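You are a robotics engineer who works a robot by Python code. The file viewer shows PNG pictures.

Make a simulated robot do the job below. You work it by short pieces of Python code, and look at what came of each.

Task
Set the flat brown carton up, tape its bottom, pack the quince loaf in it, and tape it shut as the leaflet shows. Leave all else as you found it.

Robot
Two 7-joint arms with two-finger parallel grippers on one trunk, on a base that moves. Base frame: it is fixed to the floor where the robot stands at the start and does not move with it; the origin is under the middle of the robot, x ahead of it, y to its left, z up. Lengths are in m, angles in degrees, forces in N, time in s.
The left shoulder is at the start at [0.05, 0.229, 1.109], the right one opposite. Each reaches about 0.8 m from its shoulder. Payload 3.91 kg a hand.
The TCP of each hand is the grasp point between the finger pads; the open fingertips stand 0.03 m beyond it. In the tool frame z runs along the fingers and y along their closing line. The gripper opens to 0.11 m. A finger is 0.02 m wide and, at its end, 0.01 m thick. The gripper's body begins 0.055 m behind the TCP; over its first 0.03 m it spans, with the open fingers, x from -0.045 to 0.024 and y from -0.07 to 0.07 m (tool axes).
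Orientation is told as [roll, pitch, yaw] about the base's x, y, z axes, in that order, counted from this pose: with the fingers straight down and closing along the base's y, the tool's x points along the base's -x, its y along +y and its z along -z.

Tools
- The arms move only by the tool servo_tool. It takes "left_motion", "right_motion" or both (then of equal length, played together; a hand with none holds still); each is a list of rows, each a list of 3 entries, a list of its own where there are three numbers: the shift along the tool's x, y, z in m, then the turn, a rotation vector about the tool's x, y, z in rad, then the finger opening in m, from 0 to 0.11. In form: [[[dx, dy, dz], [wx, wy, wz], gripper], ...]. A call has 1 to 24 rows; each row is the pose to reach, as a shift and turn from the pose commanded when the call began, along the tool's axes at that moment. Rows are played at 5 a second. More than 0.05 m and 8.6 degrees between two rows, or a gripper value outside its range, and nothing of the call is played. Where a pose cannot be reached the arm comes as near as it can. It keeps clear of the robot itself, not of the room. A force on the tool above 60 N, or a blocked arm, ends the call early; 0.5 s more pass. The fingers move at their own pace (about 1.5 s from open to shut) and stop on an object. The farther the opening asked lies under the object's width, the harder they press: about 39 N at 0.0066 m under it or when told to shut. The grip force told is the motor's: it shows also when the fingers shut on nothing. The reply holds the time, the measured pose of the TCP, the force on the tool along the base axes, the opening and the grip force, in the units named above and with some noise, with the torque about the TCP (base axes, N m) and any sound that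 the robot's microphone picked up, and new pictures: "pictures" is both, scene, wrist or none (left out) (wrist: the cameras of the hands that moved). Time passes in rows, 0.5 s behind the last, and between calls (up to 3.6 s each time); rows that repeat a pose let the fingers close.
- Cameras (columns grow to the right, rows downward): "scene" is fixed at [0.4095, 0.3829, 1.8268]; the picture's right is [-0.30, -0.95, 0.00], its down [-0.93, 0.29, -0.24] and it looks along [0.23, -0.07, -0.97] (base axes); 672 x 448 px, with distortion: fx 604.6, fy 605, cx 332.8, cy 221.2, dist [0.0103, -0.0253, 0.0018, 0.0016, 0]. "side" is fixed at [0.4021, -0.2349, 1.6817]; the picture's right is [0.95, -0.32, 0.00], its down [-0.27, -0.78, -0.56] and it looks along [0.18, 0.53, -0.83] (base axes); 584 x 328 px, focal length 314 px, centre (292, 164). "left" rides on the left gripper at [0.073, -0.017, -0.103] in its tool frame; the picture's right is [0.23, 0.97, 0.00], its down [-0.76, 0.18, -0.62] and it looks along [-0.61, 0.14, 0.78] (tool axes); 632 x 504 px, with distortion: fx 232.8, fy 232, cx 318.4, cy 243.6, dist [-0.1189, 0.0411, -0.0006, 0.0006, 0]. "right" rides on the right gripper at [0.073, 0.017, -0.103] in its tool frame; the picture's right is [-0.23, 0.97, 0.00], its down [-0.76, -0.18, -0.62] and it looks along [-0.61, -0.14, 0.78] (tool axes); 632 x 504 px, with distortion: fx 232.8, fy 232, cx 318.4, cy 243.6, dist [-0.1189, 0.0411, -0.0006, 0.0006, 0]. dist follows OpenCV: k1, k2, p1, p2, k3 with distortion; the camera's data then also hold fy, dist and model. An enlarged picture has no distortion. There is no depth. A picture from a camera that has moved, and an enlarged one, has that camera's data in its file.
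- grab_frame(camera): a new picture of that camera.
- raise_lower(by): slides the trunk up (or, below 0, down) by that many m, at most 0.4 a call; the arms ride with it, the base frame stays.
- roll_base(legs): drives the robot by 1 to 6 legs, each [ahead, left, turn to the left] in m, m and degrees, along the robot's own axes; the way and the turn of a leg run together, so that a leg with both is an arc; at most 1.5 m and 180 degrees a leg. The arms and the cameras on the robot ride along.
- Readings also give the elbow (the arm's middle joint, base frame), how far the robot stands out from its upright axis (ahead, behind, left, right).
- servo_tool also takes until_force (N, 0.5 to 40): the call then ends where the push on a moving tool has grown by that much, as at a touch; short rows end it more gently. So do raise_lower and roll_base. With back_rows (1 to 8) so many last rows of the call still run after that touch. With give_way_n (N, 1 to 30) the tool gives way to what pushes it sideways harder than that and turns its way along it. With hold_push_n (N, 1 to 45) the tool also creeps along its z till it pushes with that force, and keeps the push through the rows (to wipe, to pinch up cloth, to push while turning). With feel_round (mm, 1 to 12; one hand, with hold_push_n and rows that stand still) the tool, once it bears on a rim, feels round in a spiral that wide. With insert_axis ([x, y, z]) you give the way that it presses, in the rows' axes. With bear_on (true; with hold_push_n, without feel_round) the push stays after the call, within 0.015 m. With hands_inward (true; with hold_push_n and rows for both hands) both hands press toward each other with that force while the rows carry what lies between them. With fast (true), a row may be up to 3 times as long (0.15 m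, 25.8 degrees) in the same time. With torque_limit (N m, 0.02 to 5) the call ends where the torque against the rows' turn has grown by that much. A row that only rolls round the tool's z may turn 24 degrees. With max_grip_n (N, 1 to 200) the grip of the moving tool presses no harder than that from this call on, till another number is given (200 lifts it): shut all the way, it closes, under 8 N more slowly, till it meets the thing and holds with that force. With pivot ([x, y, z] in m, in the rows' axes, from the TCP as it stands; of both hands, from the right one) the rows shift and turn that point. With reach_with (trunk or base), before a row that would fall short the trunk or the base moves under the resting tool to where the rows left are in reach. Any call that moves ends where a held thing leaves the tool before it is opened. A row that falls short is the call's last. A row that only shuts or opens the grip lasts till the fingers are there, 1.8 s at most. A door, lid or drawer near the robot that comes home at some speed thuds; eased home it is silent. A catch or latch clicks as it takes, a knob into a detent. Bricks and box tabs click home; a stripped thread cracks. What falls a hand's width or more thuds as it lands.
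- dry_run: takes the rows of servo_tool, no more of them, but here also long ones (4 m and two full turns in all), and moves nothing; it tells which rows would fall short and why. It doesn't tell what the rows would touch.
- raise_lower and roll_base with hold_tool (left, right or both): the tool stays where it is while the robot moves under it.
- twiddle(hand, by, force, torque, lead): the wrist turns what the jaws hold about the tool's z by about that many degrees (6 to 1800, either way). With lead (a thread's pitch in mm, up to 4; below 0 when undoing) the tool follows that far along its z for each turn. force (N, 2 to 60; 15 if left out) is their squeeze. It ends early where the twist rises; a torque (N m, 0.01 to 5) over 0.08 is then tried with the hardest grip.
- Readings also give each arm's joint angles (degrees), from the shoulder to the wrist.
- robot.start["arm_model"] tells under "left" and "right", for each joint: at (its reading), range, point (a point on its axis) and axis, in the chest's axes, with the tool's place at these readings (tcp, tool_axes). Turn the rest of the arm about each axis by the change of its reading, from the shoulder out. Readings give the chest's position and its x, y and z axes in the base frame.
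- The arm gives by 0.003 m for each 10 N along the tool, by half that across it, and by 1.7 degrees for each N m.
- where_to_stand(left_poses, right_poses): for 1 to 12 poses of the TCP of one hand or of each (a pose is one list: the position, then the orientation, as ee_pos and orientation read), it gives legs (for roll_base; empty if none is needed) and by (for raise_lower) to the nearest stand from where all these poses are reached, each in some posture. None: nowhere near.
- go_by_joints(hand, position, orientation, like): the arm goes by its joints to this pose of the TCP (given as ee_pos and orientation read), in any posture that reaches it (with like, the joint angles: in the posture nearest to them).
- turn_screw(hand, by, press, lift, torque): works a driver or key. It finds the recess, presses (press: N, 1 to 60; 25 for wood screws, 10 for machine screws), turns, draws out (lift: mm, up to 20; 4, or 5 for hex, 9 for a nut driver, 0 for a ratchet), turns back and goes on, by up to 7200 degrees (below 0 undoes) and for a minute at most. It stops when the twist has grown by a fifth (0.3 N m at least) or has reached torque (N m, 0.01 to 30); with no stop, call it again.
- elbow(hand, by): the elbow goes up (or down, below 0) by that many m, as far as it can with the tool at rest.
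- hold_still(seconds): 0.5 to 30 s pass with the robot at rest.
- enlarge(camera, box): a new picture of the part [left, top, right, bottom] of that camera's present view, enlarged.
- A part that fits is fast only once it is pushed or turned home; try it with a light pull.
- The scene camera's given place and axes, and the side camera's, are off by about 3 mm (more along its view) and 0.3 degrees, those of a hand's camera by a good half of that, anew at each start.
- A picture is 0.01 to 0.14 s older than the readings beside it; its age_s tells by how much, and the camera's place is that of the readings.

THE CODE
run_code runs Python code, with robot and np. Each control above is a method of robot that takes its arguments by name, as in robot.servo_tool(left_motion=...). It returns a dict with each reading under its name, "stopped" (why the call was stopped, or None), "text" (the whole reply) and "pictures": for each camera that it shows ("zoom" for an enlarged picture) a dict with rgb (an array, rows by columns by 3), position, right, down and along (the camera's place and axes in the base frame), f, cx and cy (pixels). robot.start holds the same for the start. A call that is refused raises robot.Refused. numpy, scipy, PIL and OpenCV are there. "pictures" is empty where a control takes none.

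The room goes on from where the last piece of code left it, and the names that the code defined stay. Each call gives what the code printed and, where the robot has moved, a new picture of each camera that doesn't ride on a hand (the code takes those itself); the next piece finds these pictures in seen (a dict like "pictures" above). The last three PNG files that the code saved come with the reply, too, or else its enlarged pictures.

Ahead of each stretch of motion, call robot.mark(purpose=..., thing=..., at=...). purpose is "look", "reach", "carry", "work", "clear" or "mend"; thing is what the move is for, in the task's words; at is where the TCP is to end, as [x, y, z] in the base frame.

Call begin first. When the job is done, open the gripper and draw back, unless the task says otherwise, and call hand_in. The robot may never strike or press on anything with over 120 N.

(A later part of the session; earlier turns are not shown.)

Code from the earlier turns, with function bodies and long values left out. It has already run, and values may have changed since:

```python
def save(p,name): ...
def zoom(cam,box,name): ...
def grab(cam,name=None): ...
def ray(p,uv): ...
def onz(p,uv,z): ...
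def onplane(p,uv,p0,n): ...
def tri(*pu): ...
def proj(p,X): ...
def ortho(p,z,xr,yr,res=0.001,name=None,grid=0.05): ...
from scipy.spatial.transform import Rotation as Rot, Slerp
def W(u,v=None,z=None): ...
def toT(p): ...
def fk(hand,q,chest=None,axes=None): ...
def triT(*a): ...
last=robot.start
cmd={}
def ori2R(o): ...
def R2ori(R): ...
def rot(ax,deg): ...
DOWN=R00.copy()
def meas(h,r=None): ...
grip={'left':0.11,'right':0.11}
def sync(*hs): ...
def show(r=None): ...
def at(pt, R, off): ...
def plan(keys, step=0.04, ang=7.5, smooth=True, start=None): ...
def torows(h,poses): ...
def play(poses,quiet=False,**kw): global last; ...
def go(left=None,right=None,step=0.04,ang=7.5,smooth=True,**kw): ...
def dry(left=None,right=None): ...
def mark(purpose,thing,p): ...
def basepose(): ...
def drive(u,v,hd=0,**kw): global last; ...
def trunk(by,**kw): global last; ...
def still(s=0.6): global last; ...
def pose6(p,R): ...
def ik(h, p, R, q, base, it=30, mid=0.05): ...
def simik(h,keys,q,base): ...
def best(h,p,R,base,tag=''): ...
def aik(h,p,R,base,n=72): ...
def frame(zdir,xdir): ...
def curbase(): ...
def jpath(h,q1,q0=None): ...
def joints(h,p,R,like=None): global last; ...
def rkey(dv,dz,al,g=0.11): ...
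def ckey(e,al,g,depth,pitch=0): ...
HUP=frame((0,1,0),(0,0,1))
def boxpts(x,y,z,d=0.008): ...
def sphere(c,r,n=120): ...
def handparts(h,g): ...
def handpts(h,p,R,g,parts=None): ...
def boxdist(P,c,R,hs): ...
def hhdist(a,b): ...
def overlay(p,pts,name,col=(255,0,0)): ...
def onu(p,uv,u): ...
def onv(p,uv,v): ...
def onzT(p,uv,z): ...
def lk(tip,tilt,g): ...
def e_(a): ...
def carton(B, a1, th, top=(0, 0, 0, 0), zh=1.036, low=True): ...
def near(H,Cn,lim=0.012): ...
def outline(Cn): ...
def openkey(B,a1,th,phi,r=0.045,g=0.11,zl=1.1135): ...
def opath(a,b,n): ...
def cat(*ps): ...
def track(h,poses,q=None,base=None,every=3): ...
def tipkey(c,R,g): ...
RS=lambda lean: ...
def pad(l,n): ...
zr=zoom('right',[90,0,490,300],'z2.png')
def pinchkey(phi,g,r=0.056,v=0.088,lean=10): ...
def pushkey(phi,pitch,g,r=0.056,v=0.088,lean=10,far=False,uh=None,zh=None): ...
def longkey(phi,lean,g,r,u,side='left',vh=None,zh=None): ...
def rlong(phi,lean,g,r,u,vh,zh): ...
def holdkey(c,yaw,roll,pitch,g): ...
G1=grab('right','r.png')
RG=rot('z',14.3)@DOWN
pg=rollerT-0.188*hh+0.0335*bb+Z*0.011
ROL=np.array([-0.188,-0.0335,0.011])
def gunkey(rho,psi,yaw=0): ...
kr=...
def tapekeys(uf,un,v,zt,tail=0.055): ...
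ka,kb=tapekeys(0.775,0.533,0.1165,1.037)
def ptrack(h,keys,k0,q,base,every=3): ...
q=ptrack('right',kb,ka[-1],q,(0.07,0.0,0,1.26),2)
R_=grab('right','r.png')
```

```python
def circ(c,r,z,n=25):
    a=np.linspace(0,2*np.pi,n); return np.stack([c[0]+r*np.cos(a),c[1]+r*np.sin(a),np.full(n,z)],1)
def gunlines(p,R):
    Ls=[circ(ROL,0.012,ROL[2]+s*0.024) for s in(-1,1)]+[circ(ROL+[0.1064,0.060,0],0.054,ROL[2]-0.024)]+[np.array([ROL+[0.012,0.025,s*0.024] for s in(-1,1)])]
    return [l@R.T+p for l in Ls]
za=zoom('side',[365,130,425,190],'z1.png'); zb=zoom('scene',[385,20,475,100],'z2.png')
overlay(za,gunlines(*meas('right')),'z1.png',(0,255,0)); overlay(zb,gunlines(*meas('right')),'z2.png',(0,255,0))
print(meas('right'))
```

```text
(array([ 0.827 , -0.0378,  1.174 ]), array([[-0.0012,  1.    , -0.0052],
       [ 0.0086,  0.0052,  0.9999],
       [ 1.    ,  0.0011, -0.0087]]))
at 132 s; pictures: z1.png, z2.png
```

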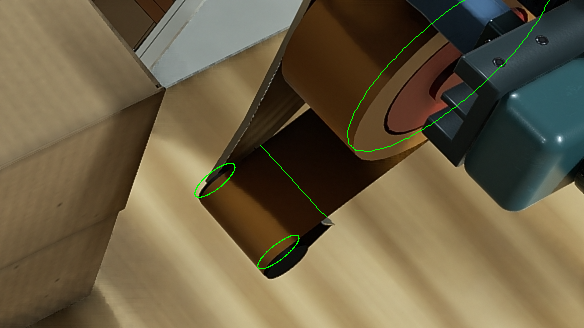

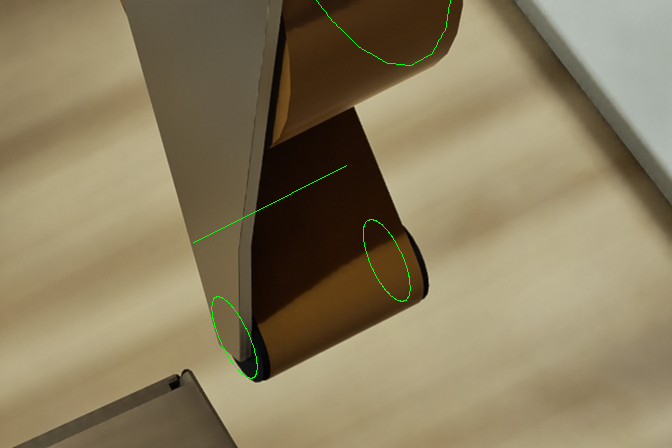

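```python
ROL=np.array([-0.188,-0.034,0.0065])
sync()
pl,Rl=cmd['left']; kl=holdkey((0.627,0.146,1.029),-50,0,30,0.07)
kr=[gunkey((0.802,0.03,0.984),0),gunkey((0.802,0.1165,0.983),0)]
dry(right=kr)
mark('carry','tape gun',kr[-1][0])
go(left=[kl,kl],right=kr,step=0.02)
Fg=toT(last['right_ft_force'])
zb=zoom('scene',[280,30,440,150],'z1.png'); overlay(zb,gunlines(*meas('right')),'z1.png',(0,255,0))
za=zoom('side',[330,80,410,160],'z2.png')
```

```text
every row is in reach
  dev left [ 0.001  -0.0012  0.0102] 1.2
  dev right [-0.0013  0.0009  0.0018] 0.2
t 134.1 stopped: None
  left p [0.5933 0.1239 1.0702] ori [  0.  -31.2 -50.1] F [ 1.2  0.2 21.8] M [-0.18 -0.11  0.07] w 0.0702 g 0.1 q [74.2, 54.4, -79.8, 134.8, 65.7, -67.5, 31.9] elb [0.46 0.49 1.21]
  right p [0.8347 0.1109 1.1728] ori [ 36.7  89.8 -53.4] F [-0.1  0.5 -3.4] M [-0.04  0.07 -0.01] w 0.0219 g 39.3 q [69.3, 0.8, -49.3, 36.5, 133.3, -63.8, 94.9] elb [ 0.56 -0.2   1.16]
   left joints allow a turn about the tool's z of : [210.0, -170.0]
   right joints allow a turn about the tool's z of : [80.0, -270.0]
   stops so far : 1
at 134 s; pictures: scene, side, z1.png, z2.png
```

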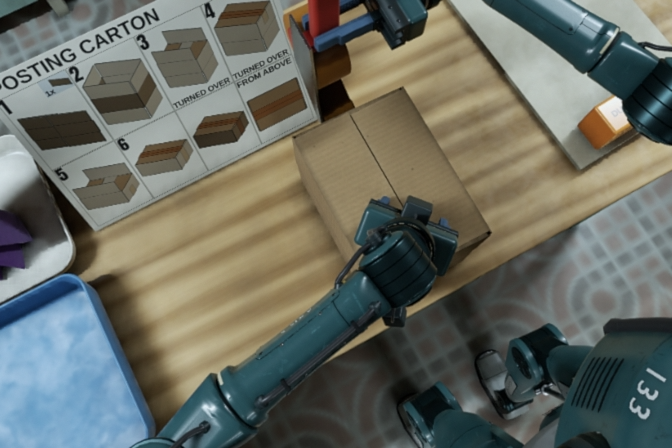

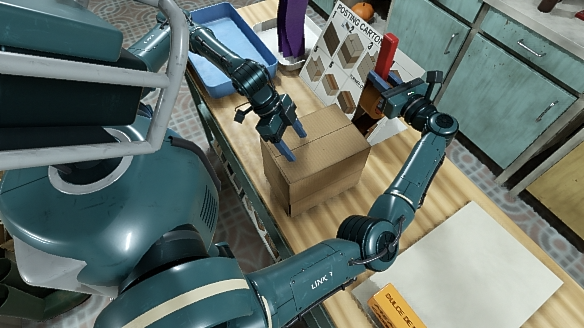

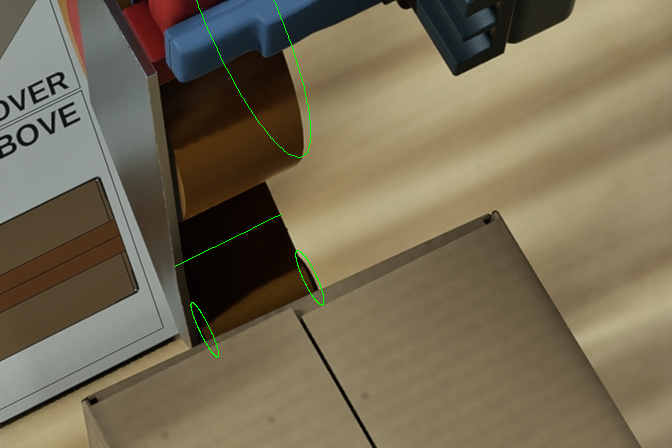

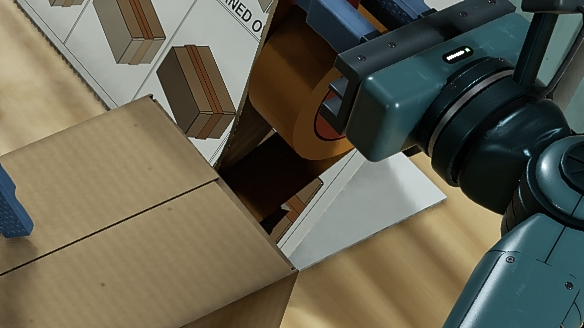

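```python
print(onzT(zb,(90,398),1.034),onzT(zb,(487,214),1.034),onzT(zb,(300,317),1.037),onzT(zb,(374,446),1.037))
def rho(): 
    p,R=meas('right'); return p+R@ROL
def gstat(): 
    p,R=meas('right'); F=toT(last['right_ft_force'])-[0,0,-3.9]
    print('rho',rho().round(4),'psi',round(np.degrees(np.arctan2(-R[0,0],R[2,0])),1),'Fnet',F.round(1),'M',toT(last['right_ft_torque']).round(2),'w',last['right_width'],'| left F',toT(last['left_ft_force']).round(1),last['stopped'] or '', [ (k,last[k]) for k in last if 'sound' in k or 'heard' in k])
VS=0.1155
k=gunkey((0.775,VS,0.982),0); mark('work','tape gun',k[0])
go(right=[k],step=0.002,until_force=3); gstat()
za=zoom('side',[330,80,410,160],'z2.png')
```

```text
[0.7778 0.2013 1.034 ] [0.7732 0.0327 1.034 ] [0.7684 0.1169 1.037 ] [0.7101 0.1172 1.037 ]
t 136.5 stopped: stopped in row 9 (right hand): the force on the tool changed by as much as was asked; the commanded pose now lies on the row's line, as far along as the tool got
  left p [0.5925 0.1247 1.0721] ori [ -0.3 -31.5 -50. ] F [-1.6  0.3  6.4] M [-0.06  0.    0.08] w 0.0705 g 0.2 q [74.4, 54.5, -79.3, 135.1, 66.1, -67.5, 32.1] elb [0.46 0.49 1.21]
  right p [0.8219 0.11   1.1722] ori [ 71.4  89.3 -18.8] F [ 2.4 -0.4 -3.8] M [-0.05 -0.23  0.  ] w 0.0219 g 39.1 q [67.4, 4.8, -52.4, 45.3, 135.0, -59.9, 96.9] elb [ 0.55 -0.22  1.15]
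   right joints allow a turn about the tool's z of : [80.0, -270.0]
   stops so far : 1
   stopped in row 9 (right hand) : the force on the tool changed by as much as was asked; the commanded pose now lies on the row's line, as far along as the tool got
rho [0.7901 0.1159 0.9838] psi 0.7 Fnet [ 2.4 -0.4  0.1] M [-0.05 -0.23  0.  ] w 0.0219 | left F [-1.6  0.3  6.4] stopped in row 9 (right hand): the force on the tool changed by as much as was asked; the commanded pose now lies on the row's line, as far along as the tool got []
at 136 s; pictures: scene, side, z2.png
```

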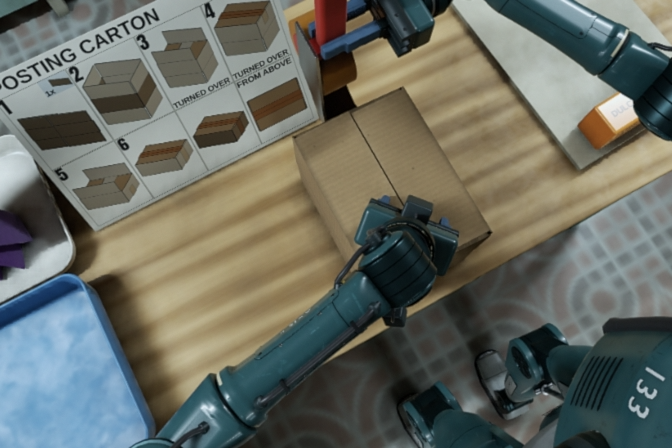

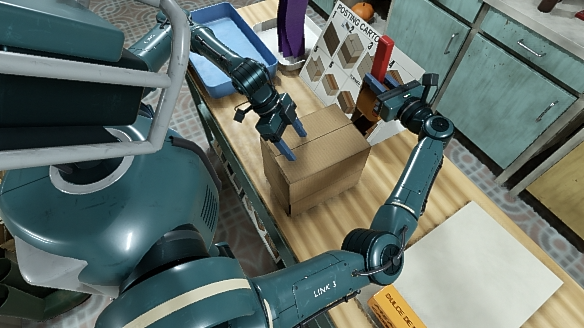

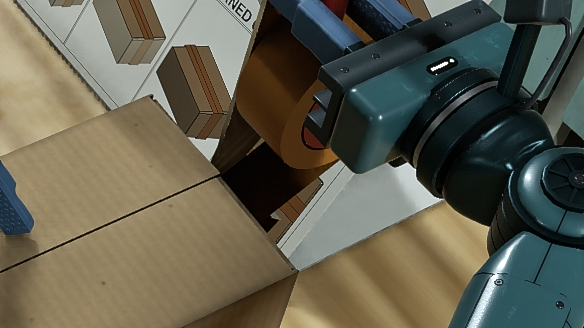

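```python
sync()
pl,Rl=cmd['left']
go(left=[(pl+[0.001,0,-0.009],Rl,0.07)],step=0.005,quiet=True); gstat()
go(right=[gunkey((0.785,VS,0.983),0.7)],step=0.002,quiet=True); gstat()
print(last['text'][-400:])
```

```text
dev left [-0.0019 -0.0009  0.006 ] 0.6
rho [0.7906 0.1159 0.9845] psi 1.1 Fnet [ 2.7 -0.1 -0.9] M [-0.1  -0.52 -0.07] w 0.0219 | left F [-5.9  0.7 19. ]  []
  dev right [ 0.0011 -0.0029 -0.0002] 1.3
rho [0.7901 0.1136 0.9822] psi 1.9 Fnet [ 4.4 -1.  -0.1] M [ 0.02 -0.89 -0.15] w 0.0219 | left F [-4.6  0.3 19.8]  []
134.6, -58.5, 96.4]
right_elbow: [0.5823, -0.1199, 1.1467]
right joints allow a turn about the tool's z of: [80.0, -270.0]
trunk travel left (down, up): [-0.481, 0.022]
robot x, y, heading: [0.2068, 0.0619, 10.6]
stands out: [0.659, 0.295, 0.533, 0.32]
chest position: [0.2061, 0.0602, 1.2609]
chest axes: [[0.9839, 0.1785, 0.0008], [-0.1785, 0.9839, 0.0002], [-0.0008, -0.0004, 1.0]]
stops so far: 1
at 138 s; pictures: scene, side
```

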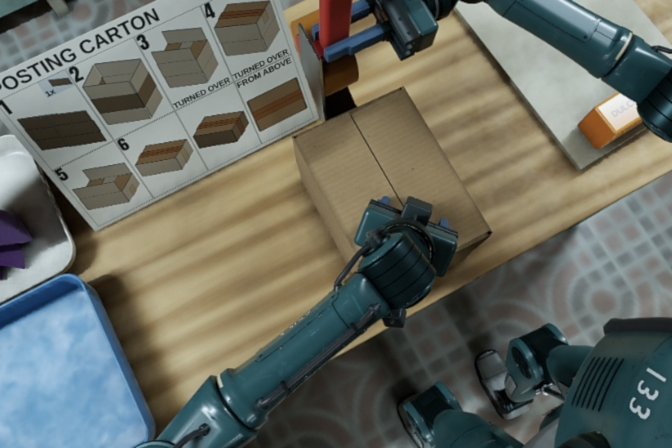

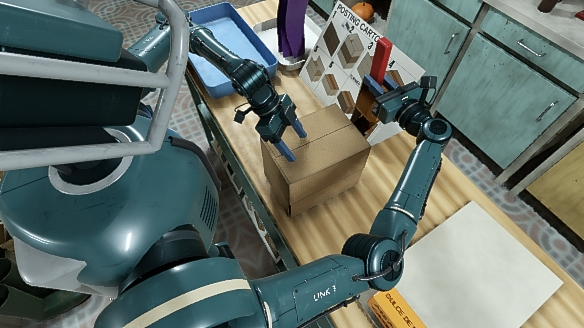

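```python
k=gunkey((0.785,VS+0.001,1.013),0.7); mark('work','tape gun',k[0])
go(right=[k],step=0.004,quiet=True); gstat()
za=zoom('side',[335,90,395,150],'z2.png'); zb=zoom('scene',[300,50,410,130],'z1.png')
```

```text
dev right [ 0.0006 -0.0007  0.0004] 1.3
rho [0.7899 0.116  1.0127] psi 2.0 Fnet [ 5.6 -0.1 -2.3] M [-0.09 -0.89 -0.13] w 0.0219 | left F [-5.9  0.7 18.3]  [('heard', 'rip')]
at 140 s; pictures: scene, side, z2.png, z1.png
```

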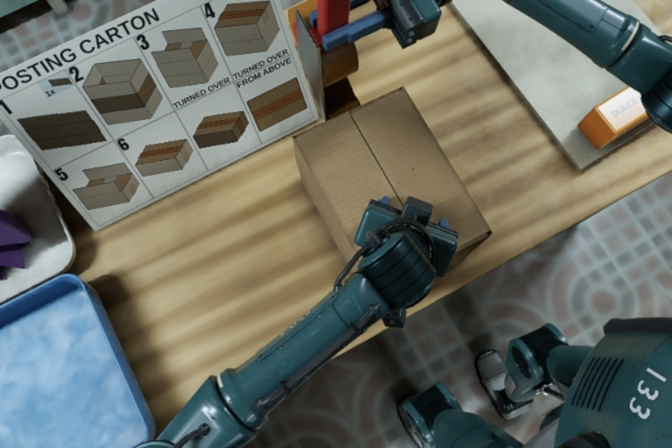

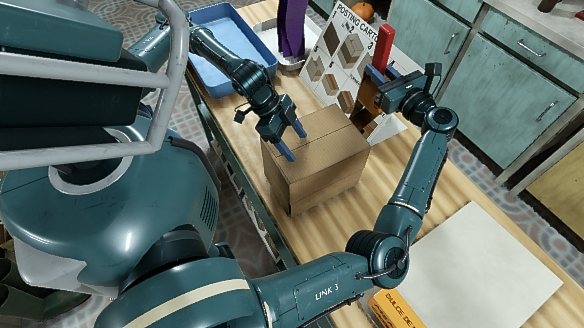

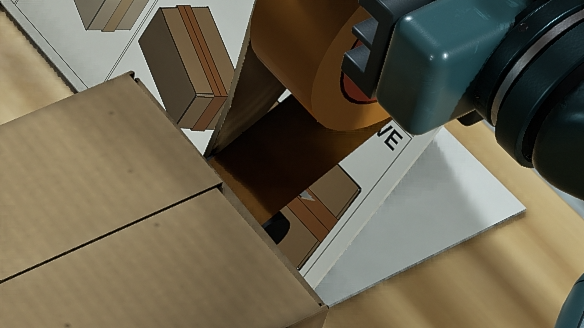

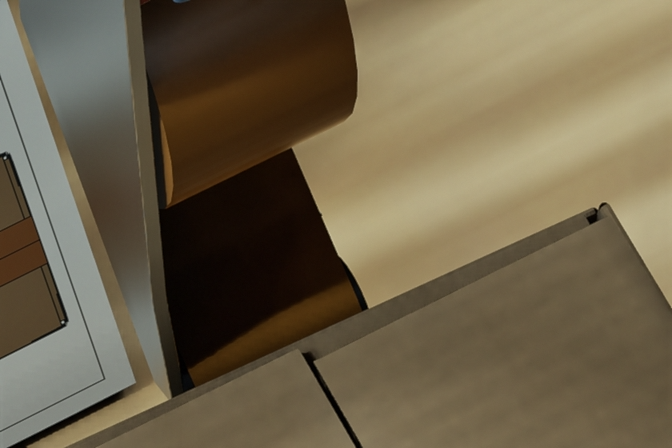

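```python
VS=0.1165
ks=[gunkey((0.785,VS,1.030),0.7)]+[gunkey((0.772+0.0135*np.cos(a),VS,1.032+0.0138*np.sin(a)),0.7+a*3) for a in np.radians([22,45,67,90])]+[gunkey((0.75,VS,1.0458),9)]
mark('work','tape gun',gunkey((0.68,VS,1.046),20)[0])
go(right=ks,step=0.005,quiet=True); gstat()
F=toT(last['right_ft_force'])[2]+3.9
zt=1.0458+np.clip((F-6)/2500,-0.002,0.002)
go(right=[gunkey((0.68,VS,zt),20)],step=0.008,quiet=True); gstat(); print(zt)
za=zoom('side',[290,70,410,170],'z2.png'); zb=zoom('scene',[280,60,460,220],'z1.png'); L=grab('left','l.png')
```

```text
dev right [-0.0009 -0.0012  0.0041] 0.9
rho [0.7464 0.1163 1.05  ] psi 8.2 Fnet [-0.1  0.3  8. ] M [-0.05  0.05  0.02] w 0.0219 | left F [-3.  -0.3 17. ]  [('heard', 'rip, rip')]
  dev right [-0.0011 -0.002   0.0025] 0.5
rho [0.6785 0.1161 1.0491] psi 19.9 Fnet [-0.2  0.4  7.1] M [ 0.03 -0.18  0.02] w 0.0219 | left F [-2.6  1.3 18.1]  [('heard', 'rip, rip')]
1.0466
at 148 s; pictures: scene, side, z2.png, z1.png, l.png
```

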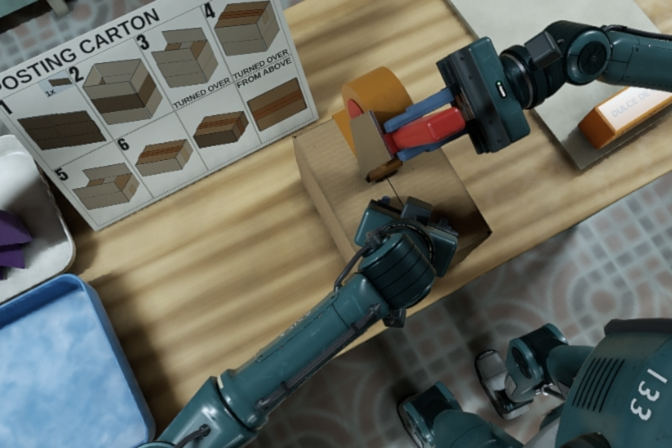

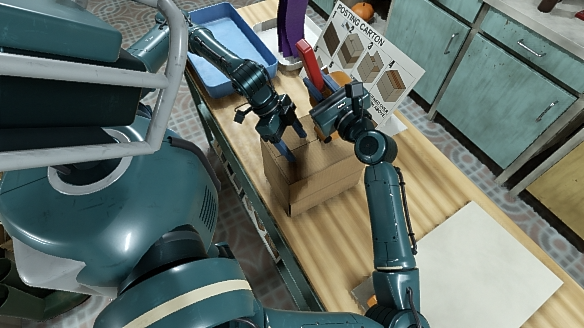

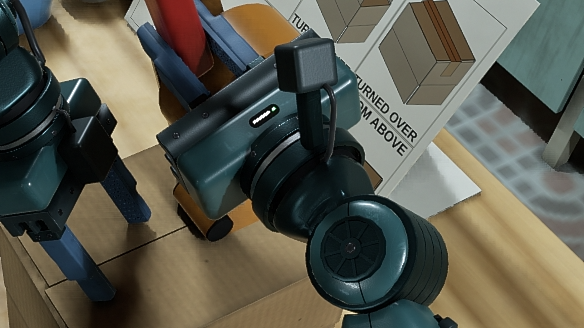

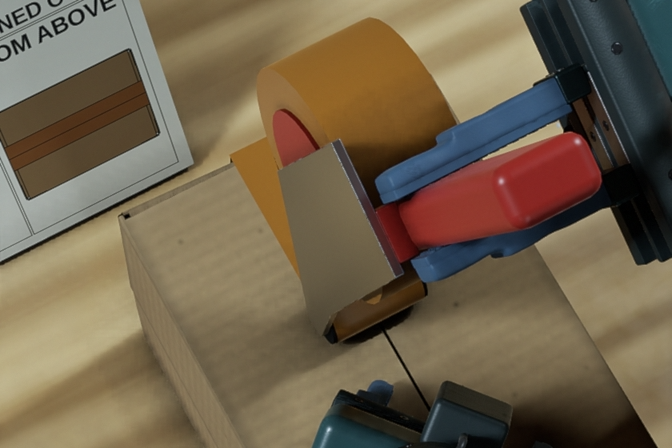

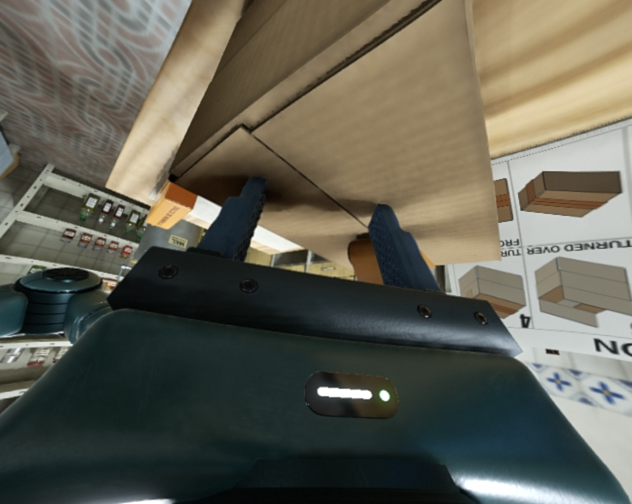

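```python
kl=[holdkey((0.627,0.15,1.055),-50,0,30,0.07),holdkey((0.66,0.19,1.065),-72,0,38,0.085),holdkey((0.705,0.195,1.055),-90,0,45,0.10)]
def gunpts(p,R):
    G=np.concatenate([boxpts((-0.2,0.0),(-0.035,0.045),(0.03,0.037)),boxpts((-0.02,0.11),(-.011,.011),(-.009,.022))]+[circ(ROL+[0.1064,0.060,0],0.054,z) for z in(-.018,0.006,0.03)]+[circ(ROL,0.012,z) for z in(-.02,0.006,0.033)])
    H=handpts('right',p,R,0.022); H['gun']=G@R.T+p; return H
HG=gunpts(*meas('right'))
print([round(hhdist(HG,handpts('left',*k)),3) for k in kl])
mark('reach','flat brown carton',kl[-1][0])
go(left=kl,step=0.015,quiet=True); gstat()
b4=meas('right')
drive(0.09,0.04,0,hold_tool='both'); gstat(); show(); print(meas('right')[0]-b4[0])
zb=zoom('scene',[270,70,530,320],'z1.png'); L=grab('left','l.png')
```

```text
[np.float64(0.017), np.float64(0.028), np.float64(0.035)]
  dev left [-0.0012 -0.0001 -0.0017] 0.4
rho [0.6771 0.1178 1.0492] psi 19.6 Fnet [-0.8  0.7  8.9] M [-0.09 -0.1   0.03] w 0.0219 | left F [ 0.3  0.1 -0.3]  []
base [ 0.0955  0.038  -0.3   ]
rho [0.6786 0.1185 1.0496] psi 19.8 Fnet [-1.1 -1.   7.5] M [-0.11 -0.02 -0.03] w 0.0219 | left F [-0.3 -0.1 -0.7]  []
t 153.2 stopped: None
  left p [0.6501 0.2127 1.0806] ori [ -0.2 -44.6 -89.7] F [-0.3 -0.1 -0.7] M [ 0.01  0.02 -0.01] w 0.1003 g 0.1 q [74.3, 43.1, -71.6, 72.4, 117.4, -74.0, -67.2] elb [0.38 0.47 1.2 ]
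  right p [0.6469 0.1117 1.238 ] ori [90.3 70.2  0.3] F [-1.1 -1.   3.6] M [-0.11 -0.02 -0.03] w 0.0219 g 39.3 q [65.2, 14.8, -50.1, 71.1, 128.1, -51.9, 96.0] elb [ 0.42 -0.26  1.14]
   stops so far : 1
[0.0008 0.002  0.0003]
at 153 s; pictures: scene, side, z1.png, l.png
```

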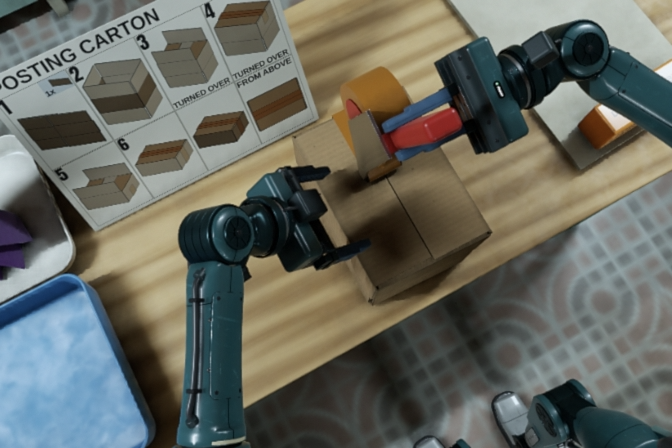

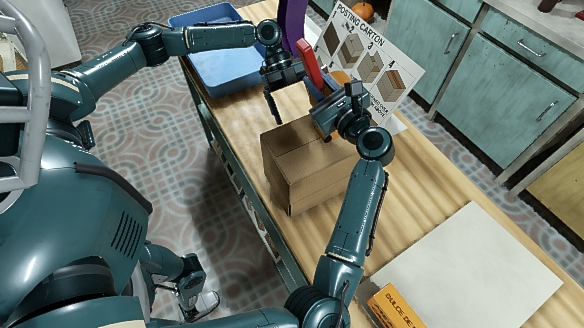

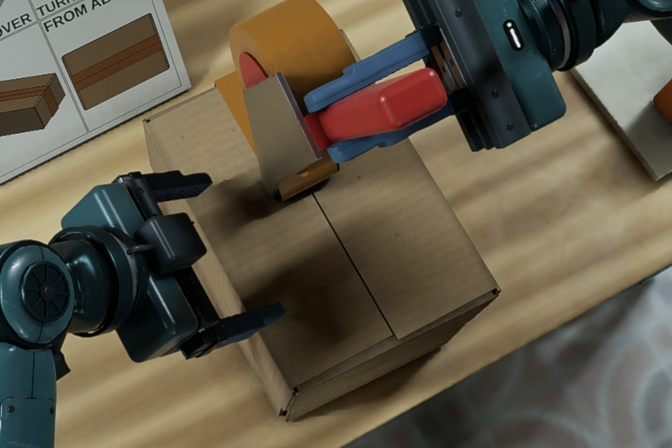

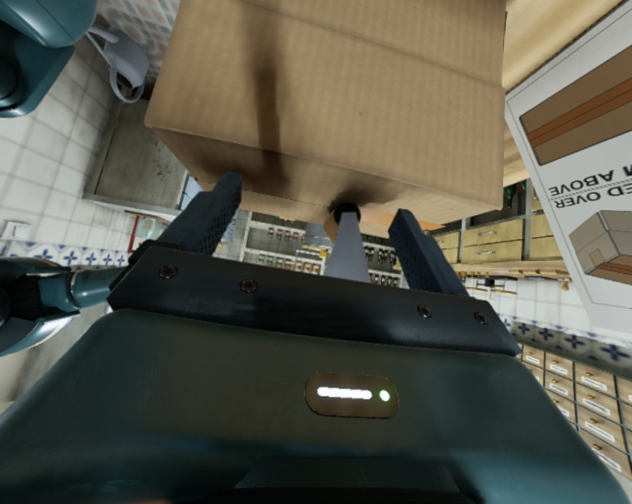

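```python
print(onzT(zb,(393,335),1.037),onzT(zb,(314,194),1.037),onzT(zb,(297,394),1.034),onzT(zb,(494,294),1.034))
sync('left'); kl=holdkey((0.705,0.194,1.029),-90,0,45,0.10)
mark('work','flat brown carton',kl[0])
go(left=[kl],step=0.006,quiet=True); gstat()
VS=0.1155
ks=[gunkey((0.61,VS,1.0462),35),gunkey((0.548,VS,1.0455),52)]
mark('work','tape gun',ks[-1][0])
go(right=ks,step=0.008,quiet=True); gstat(); show()
za=zoom('side',[230,80,390,220],'z2.png'); zb=zoom('scene',[270,70,530,320],'z1.png'); L=grab('left','l.png')
```

```text
[0.5394 0.1182 1.037 ] [0.6624 0.1163 1.037 ] [0.5349 0.2018 1.034 ] [0.5311 0.0349 1.034 ]
  dev left [0.0005 0.0001 0.0094] 0.5
rho [0.6781 0.1157 1.049 ] psi 19.6 Fnet [ 0.9 -0.9  3.5] M [-0.07  0.1  -0.02] w 0.0219 | left F [-0.8  0.4 12.6]  []
  dev right [ 0.     -0.001   0.0042] 0.3
rho [0.5473 0.1151 1.049 ] psi 51.7 Fnet [ 0.9 -0.8 -0.4] M [-0.12  0.14 -0.04] w 0.0219 | left F [-0.1  0.5 12.9]  []
t 161.4 stopped: None
  left p [0.6506 0.2077 1.0667] ori [  0.1 -45.7 -90.2] F [-0.1  0.5 12.9] M [-0.22  0.24 -0.02] w 0.1003 g 0.0 q [72.1, 42.4, -71.1, 71.8, 117.3, -72.5, -68.9] elb [0.37 0.47 1.19]
  right p [0.4208 0.108  1.1922] ori [90.2 38.3  0.2] F [ 0.9 -0.8 -4.3] M [-0.12  0.14 -0.04] w 0.0219 g 38.9 q [50.1, 36.0, -62.3, 126.9, 97.1, -22.2, 98.3] elb [ 0.35 -0.36  1.1 ]
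   right joints allow a turn about the tool's z of : [130.0, -270.0]
   stops so far : 1
at 161 s; pictures: scene, side, z2.png, z1.png, l.png
```

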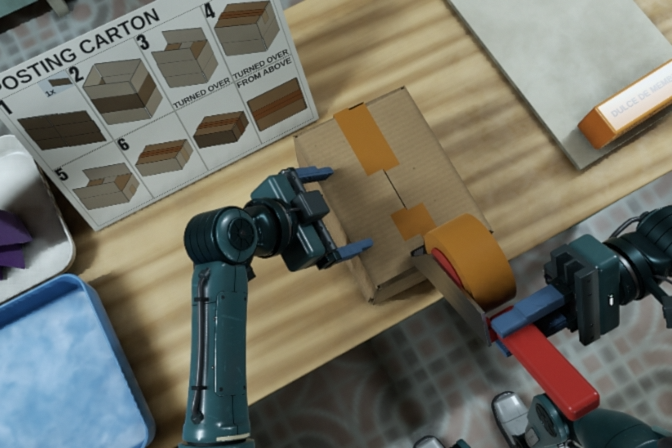

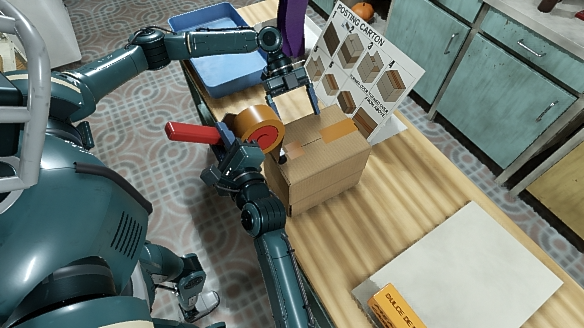

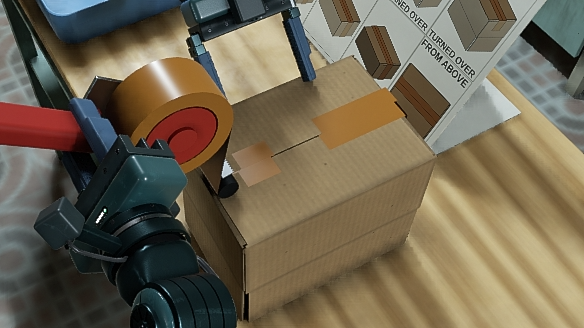

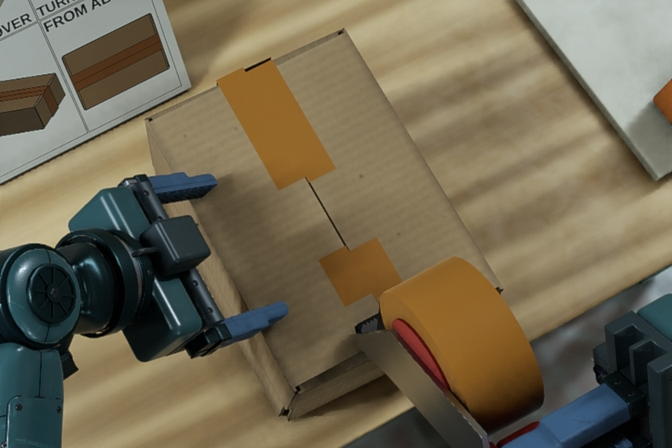

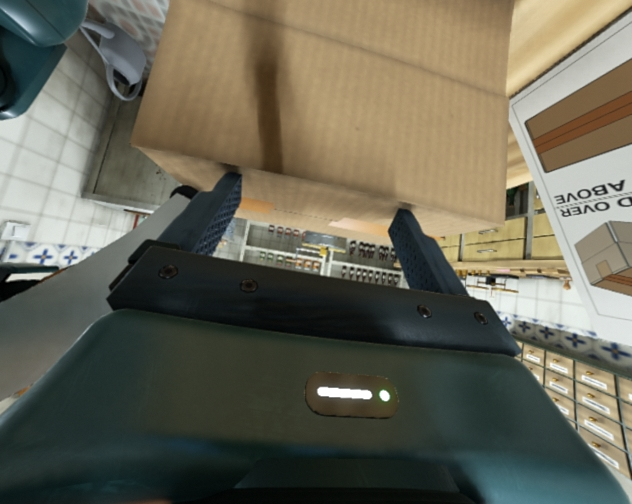

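```python
za=zoom('side',[275,115,350,175],'z2.png'); zb=zoom('scene',[345,140,465,270],'z1.png'); zl=zoom('left',[150,150,400,260],'z3.png')
print(last['text'][:200]); print([k for k in last])
```

```text
time: 161.4
left_ee_pos: [0.6024, 0.3217, 1.0667]
left_orientation: [0.1, -45.7, -79.8]
left_ft_force: [-0.2, 0.5, 12.9]
left_ft_torque: [-0.26, 0.2, -0.02]
left_width: 0.1003
left_grip_force: 0.0
lef
['stopped', 'text', 'time', 'left_ee_pos', 'left_orientation', 'left_ft_force', 'left_ft_torque', 'left_width', 'left_grip_force', 'left_joint angles', 'left_elbow', 'right_ee_pos', 'right_orientation', 'right_ft_force', 'right_ft_torque', 'right_width', 'right_grip_force', 'right_joint angles', 'right_elbow', "right joints allow a turn about the tool's z of", 'trunk travel left (down, up)', 'robot x, y, heading', 'stands out', 'chest position', 'chest axes', 'stops so far', 'pictures']
at 161 s; pictures: z2.png, z1.png, z3.png
```

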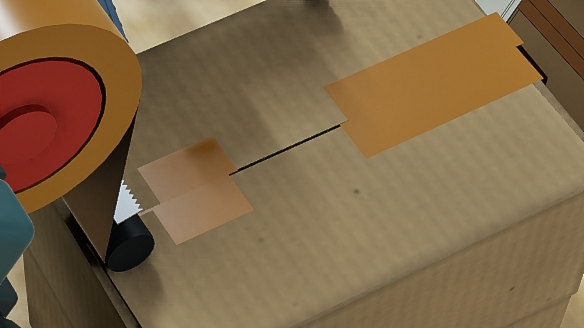

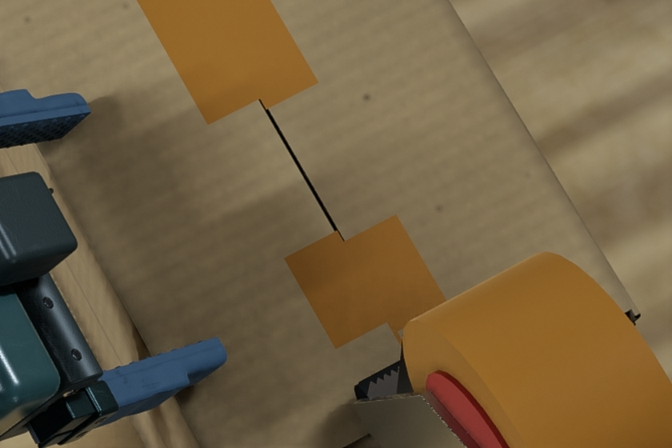

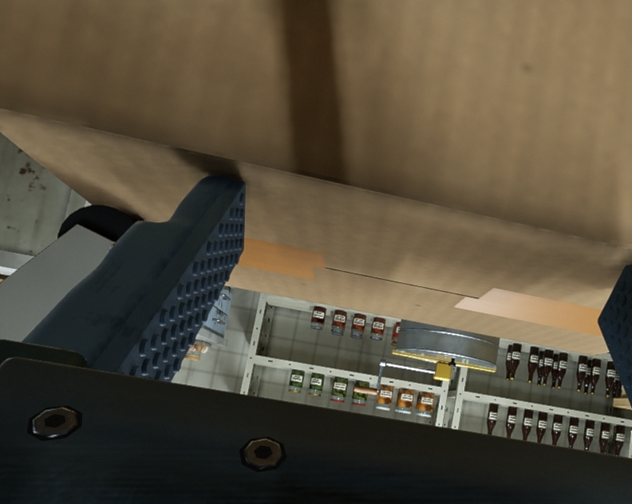

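```python
print([onzT(zb,uv,1.038) for uv in ((208,123),(318,83),(285,259),(335,348),(397,215))])
sync('right'); VS=0.1165
mark('mend','tape gun',gunkey((0.682,VS,1.045),20)[0])
go(right=[gunkey((0.57,VS,1.053),46),gunkey((0.675,VS,1.053),21),gunkey((0.681,VS,1.045),20)],step=[0.015,0.02,0.004],quiet=True); gstat()
zb=zoom('scene',[270,70,530,320],'z0.png')
F=toT(last['right_ft_force'])[2]+3.9
zt=1.045+np.clip((F-9)/2200,-0.003,0.003); print(zt)
mark('work','tape gun',gunkey((0.60,VS,zt),22)[0])
go(right=[gunkey((0.678,VS,zt),20),gunkey((0.60,VS,zt),22)],step=0.008,quiet=True); gstat()
za=zoom('side',[230,80,390,220],'z2.png'); zb=zoom('scene',[270,70,530,320],'z1.png')
```

```text
[array([0.6779, 0.1386, 1.038 ]), array([0.672 , 0.0918, 1.038 ]), array([0.6149, 0.139 , 1.038 ]), array([0.5749, 0.1393, 1.038 ]), array([0.6098, 0.0914, 1.038 ])]
  dev right [-0.0007  0.0026  0.0033] 0.7
rho [0.6823 0.1198 1.0487] psi 20.6 Fnet [-0.3 -0.8  6.6] M [-0.1   0.03 -0.04] w 0.0219 | left F [ 0.   0.2 13.7]  [('heard', 'snap, rip')]
1.043909090909091
  dev right [-0.0026 -0.0002  0.0055] 1.1
rho [0.6007 0.117  1.0502] psi 23.0 Fnet [0.4 0.  6. ] M [ 0.04 -0.18  0.  ] w 0.0219 | left F [ 0.   0.1 10.9]  [('heard', 'rip')]
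at 168 s; pictures: scene, side, z0.png, z2.png, z1.png
```

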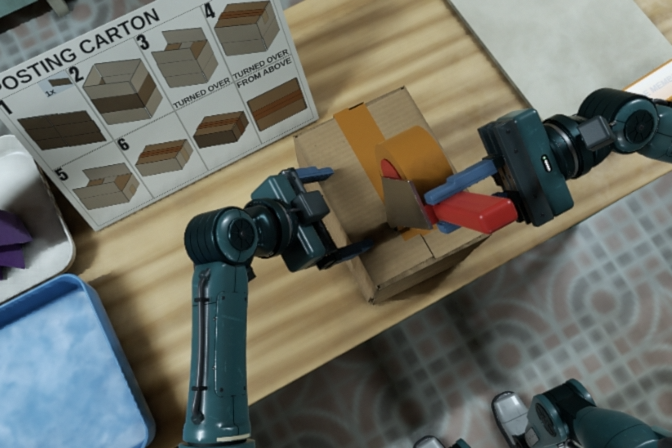

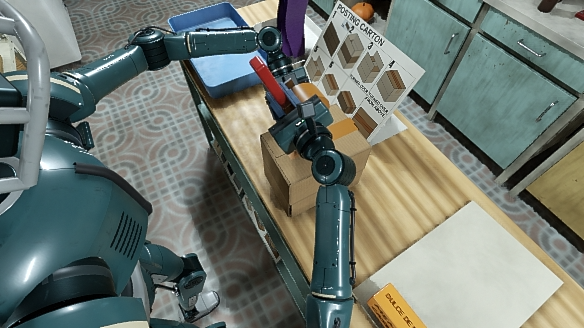

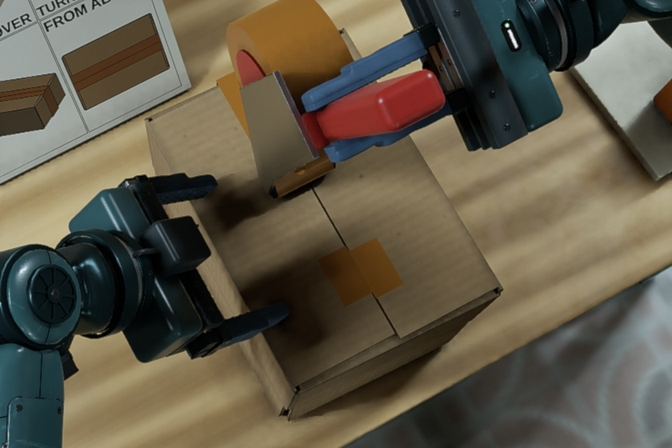

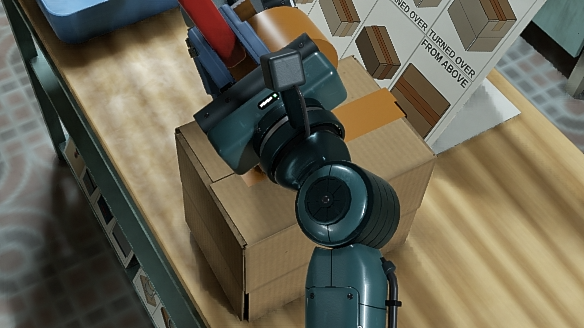

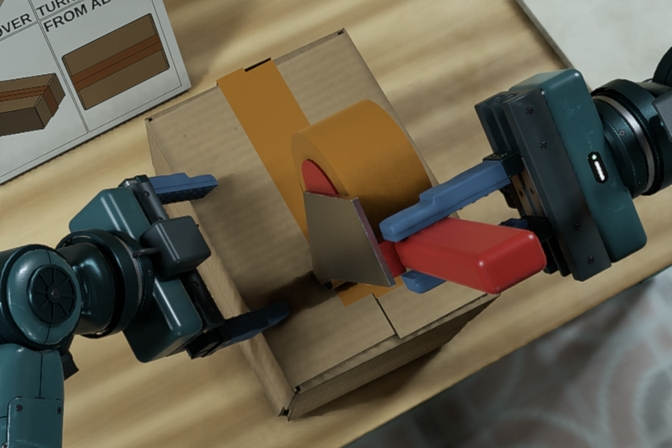

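```python
_servo=robot.servo_tool
def play(poses,quiet=False,**kw):
    global last
    hs=list(poses); n=len(poses[hs[0]]); k=int(np.ceil(n/24)); m=int(np.ceil(n/k))
    for i in range(0,n,m):
        a={h+'_motion':torows(h,poses[h][i:i+m]) for h in hs}
        last=robot.servo_tool(**a,**kw)
        if 'heard' in last: print('  heard:',last['heard'])
        if 'short' in last['text']: print([l for l in last['text'].split('\n') if 'short' in l])
        for h in hs:
            p,R,g=poses[h][i:i+m][-1]; cmd[h]=(np.array(p),R); grip[h]=g
            if 'hold_push_n' in kw or 'give_way_n' in kw: sync(h)
        if last['stopped']: sync(); break
    for h in hs:
        p,R=meas(h); e=np.linalg.norm(p-cmd[h][0]); ea=np.degrees(Rot.from_matrix(R.T@cmd[h][1]).magnitude())
        if e>0.002 or ea>0.8: print('  dev',h,(p-cmd[h][0]).round(4),round(ea,1))
    if not quiet: show()
    return last
mark('work','tape gun',gunkey((0.526,VS,1.028),76)[0])
go(right=[gunkey((0.59,VS,1.0432),22),gunkey((0.545,VS,1.0432),24)],step=0.007,quiet=True); gstat()
ks=[gunkey((0.5385-0.012*np.sin(np.radians(a)),VS,1.032+0.0112*np.cos(np.radians(a))),ps) for a,ps in((0,26),(20,34),(40,46),(60,58),(80,70))]+[gunkey((0.5265,VS,1.026),76)]
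go(right=ks,step=0.012,ang=4,quiet=True); gstat(); show()
za=zoom('side',[210,80,390,240],'z2.png'); zb=zoom('scene',[270,70,560,360],'z1.png'); L=grab('left','l.png')
```

```text
heard: rip, rip
  dev right [-0.002   0.001   0.0047] 1.7
rho [0.5482 0.1179 1.0493] psi 25.6 Fnet [ 0.3 -1.3  9.6] M [ 0.   -0.49 -0.02] w 0.0219 | left F [ 0.1 -0.7 11.8]  [('heard', 'rip, rip')]
  heard: rip
  dev right [-0.0015  0.0015 -0.0019] 0.6
rho [0.5243 0.1171 1.0226] psi 75.5 Fnet [-1.3 -0.4  0.4] M [-0.06  0.54  0.03] w 0.0219 | left F [ 0.  -1.  11.5]  [('heard', 'rip')]
t 174.5 stopped: None
  left p [0.6502 0.2074 1.0661] ori [  0.1 -45.7 -90.2] F [ 0.  -1.  11.5] M [-0.16  0.26  0.01] w 0.1003 g 0.1 q [72.2, 42.4, -71.1, 71.8, 117.3, -72.5, -68.8] elb [0.37 0.47 1.19]
  right p [0.3508 0.1115 1.1026] ori [90.  14.5 -0.3] F [-1.3 -0.4 -3.5] M [-0.06  0.54  0.03] w 0.0219 g 39.1 q [48.5, 41.1, -85.3, 131.9, 77.6, -3.7, 78.5] elb [ 0.33 -0.38  1.1 ]
   right joints allow a turn about the tool's z of : [110.0, -360.0]
   heard : rip
   stops so far : 1
at 174 s; pictures: scene, side, z2.png, z1.png, l.png
```

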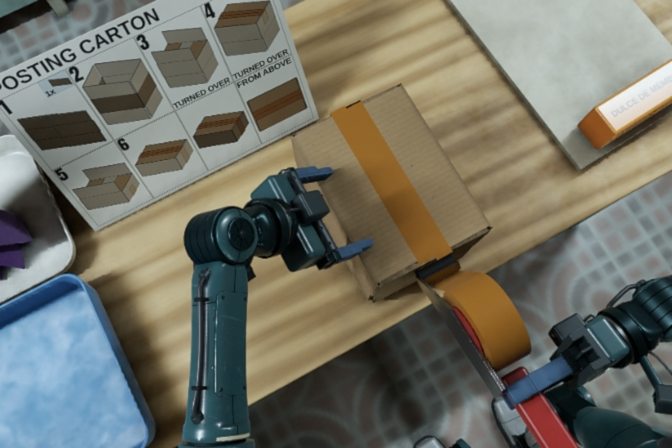

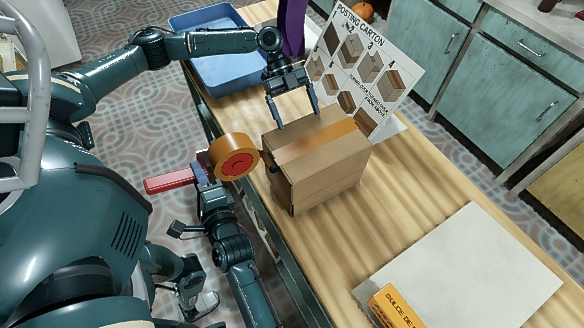

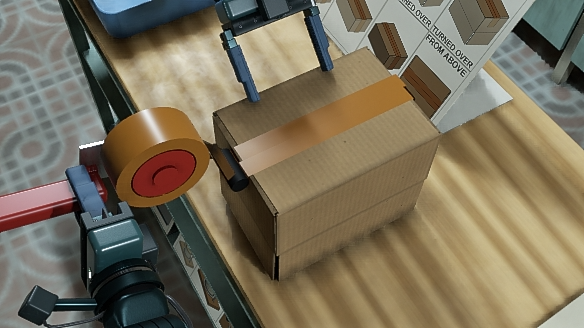

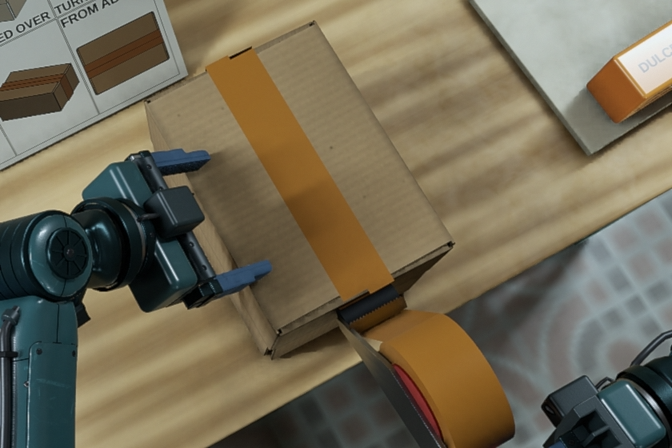

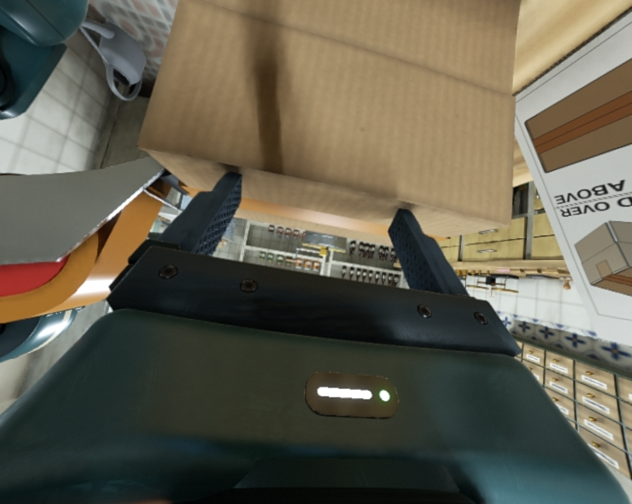

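```python
print(onzT(zb,(276,333),1.034),onzT(zb,(452,245),1.034),onzT(zb,(367,294),1.037))
kl=holdkey((0.705,0.194,1.022),-90,0,45,0.10)
go(left=[kl],step=0.004,quiet=True); gstat()
go(right=[gunkey((0.534,VS+0.001,1.029),76,0.3)],step=0.002,quiet=True); gstat()
zb=zoom('scene',[270,70,560,360],'z1.png'); print(onzT(zb,(276,333),1.034))
```

```text
[0.5412 0.2014 1.034 ] [0.5364 0.0288 1.034 ] [0.5336 0.1167 1.037 ]
  dev left [ 0.0008 -0.0016  0.0156] 1.2
rho [0.5243 0.117  1.024 ] psi 75.8 Fnet [-1.9  0.5  0. ] M [-0.04  0.41  0.01] w 0.0219 | left F [-0.1  0.6 23.6]  []
  dev right [-0.0066  0.0008 -0.0012] 1.4
rho [0.5254 0.1173 1.0236] psi 74.6 Fnet [-8.7 -0.7 -0.4] M [-0.12  0.89 -0.18] w 0.0219 | left F [ 0.5  0.1 22.3]  []
[0.5412 0.2014 1.034 ]
at 177 s; pictures: scene, side, z1.png
```

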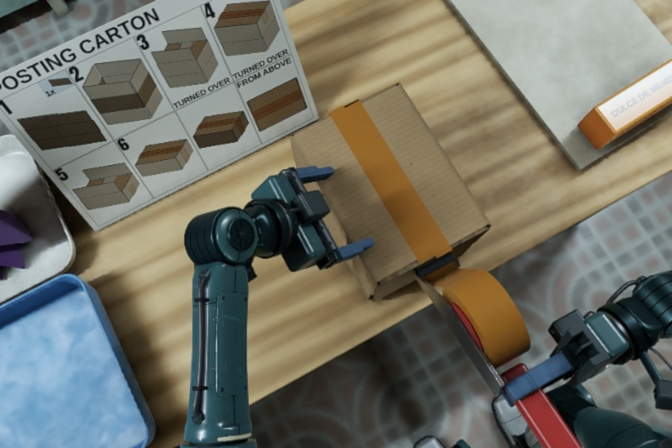

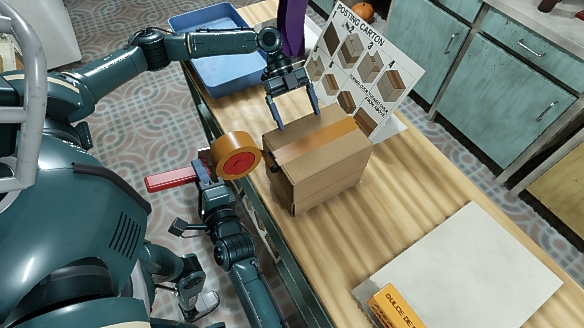

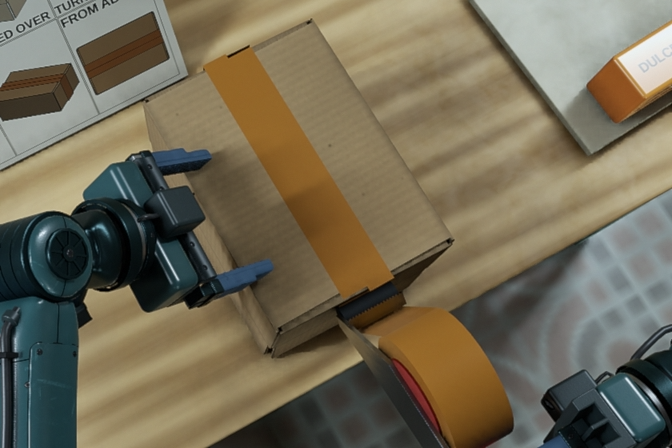

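```python
k=gunkey((0.534,VS+0.001,0.978),76,0.3); mark('work','tape gun',k[0])
go(right=[k],step=0.005,quiet=True); gstat()
zb=zoom('scene',[350,200,520,350],'z0.png')
ks=[gunkey((0.533,VS+0.001,0.977),62,0.3),gunkey((0.532,VS+0.001,0.976),50,0.3),gunkey((0.531,VS+0.001,0.975),40,0.3)]
dry(right=ks)
go(right=ks,step=0.015,ang=4,quiet=True); gstat(); show()
za=zoom('side',[220,120,320,220],'z2.png'); zb=zoom('scene',[350,200,520,350],'z1.png')
```

```text
heard: rip
  dev right [-0.0042  0.0009  0.0004] 0.9
rho [0.5286 0.1188 0.9757] psi 75.1 Fnet [-6.7 -0.4  0.8] M [-0.06  0.69  0.01] w 0.0219 | left F [ 0.7 -0.1 22.5]  [('heard', 'rip')]
every row is in reach
  heard: snap
  dev right [-0.0032  0.     -0.0009] 0.2
rho [0.5272 0.1179 0.9738] psi 39.8 Fnet [-2.6  0.9  0. ] M [ 0.04  0.53 -0.01] w 0.0219 | left F [ 0.5 -0.9 22.4]  [('heard', 'snap')]
t 181.7 stopped: None
  left p [0.6507 0.2061 1.0663] ori [  0.1 -46.3 -90.1] F [ 0.5 -0.9 22.4] M [-0.37  0.42  0.01] w 0.1003 g 0.0 q [71.6, 42.1, -70.7, 71.1, 117.7, -72.3, -69.4] elb [0.37 0.46 1.19]
  right p [0.4331 0.1105 1.14  ] ori [90.1 50.2  0.5] F [-2.6  0.9 -3.9] M [ 0.04  0.53 -0.01] w 0.0219 g 38.6 q [92.0, 34.6, -117.2, 120.3, 70.6, 23.4, 146.9] elb [ 0.4  -0.35  1.26]
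   right joints allow a turn about the tool's z of : [30.0, -360.0]
   heard : snap
   stops so far : 1
at 182 s; pictures: scene, side, z0.png, z2.png, z1.png
```

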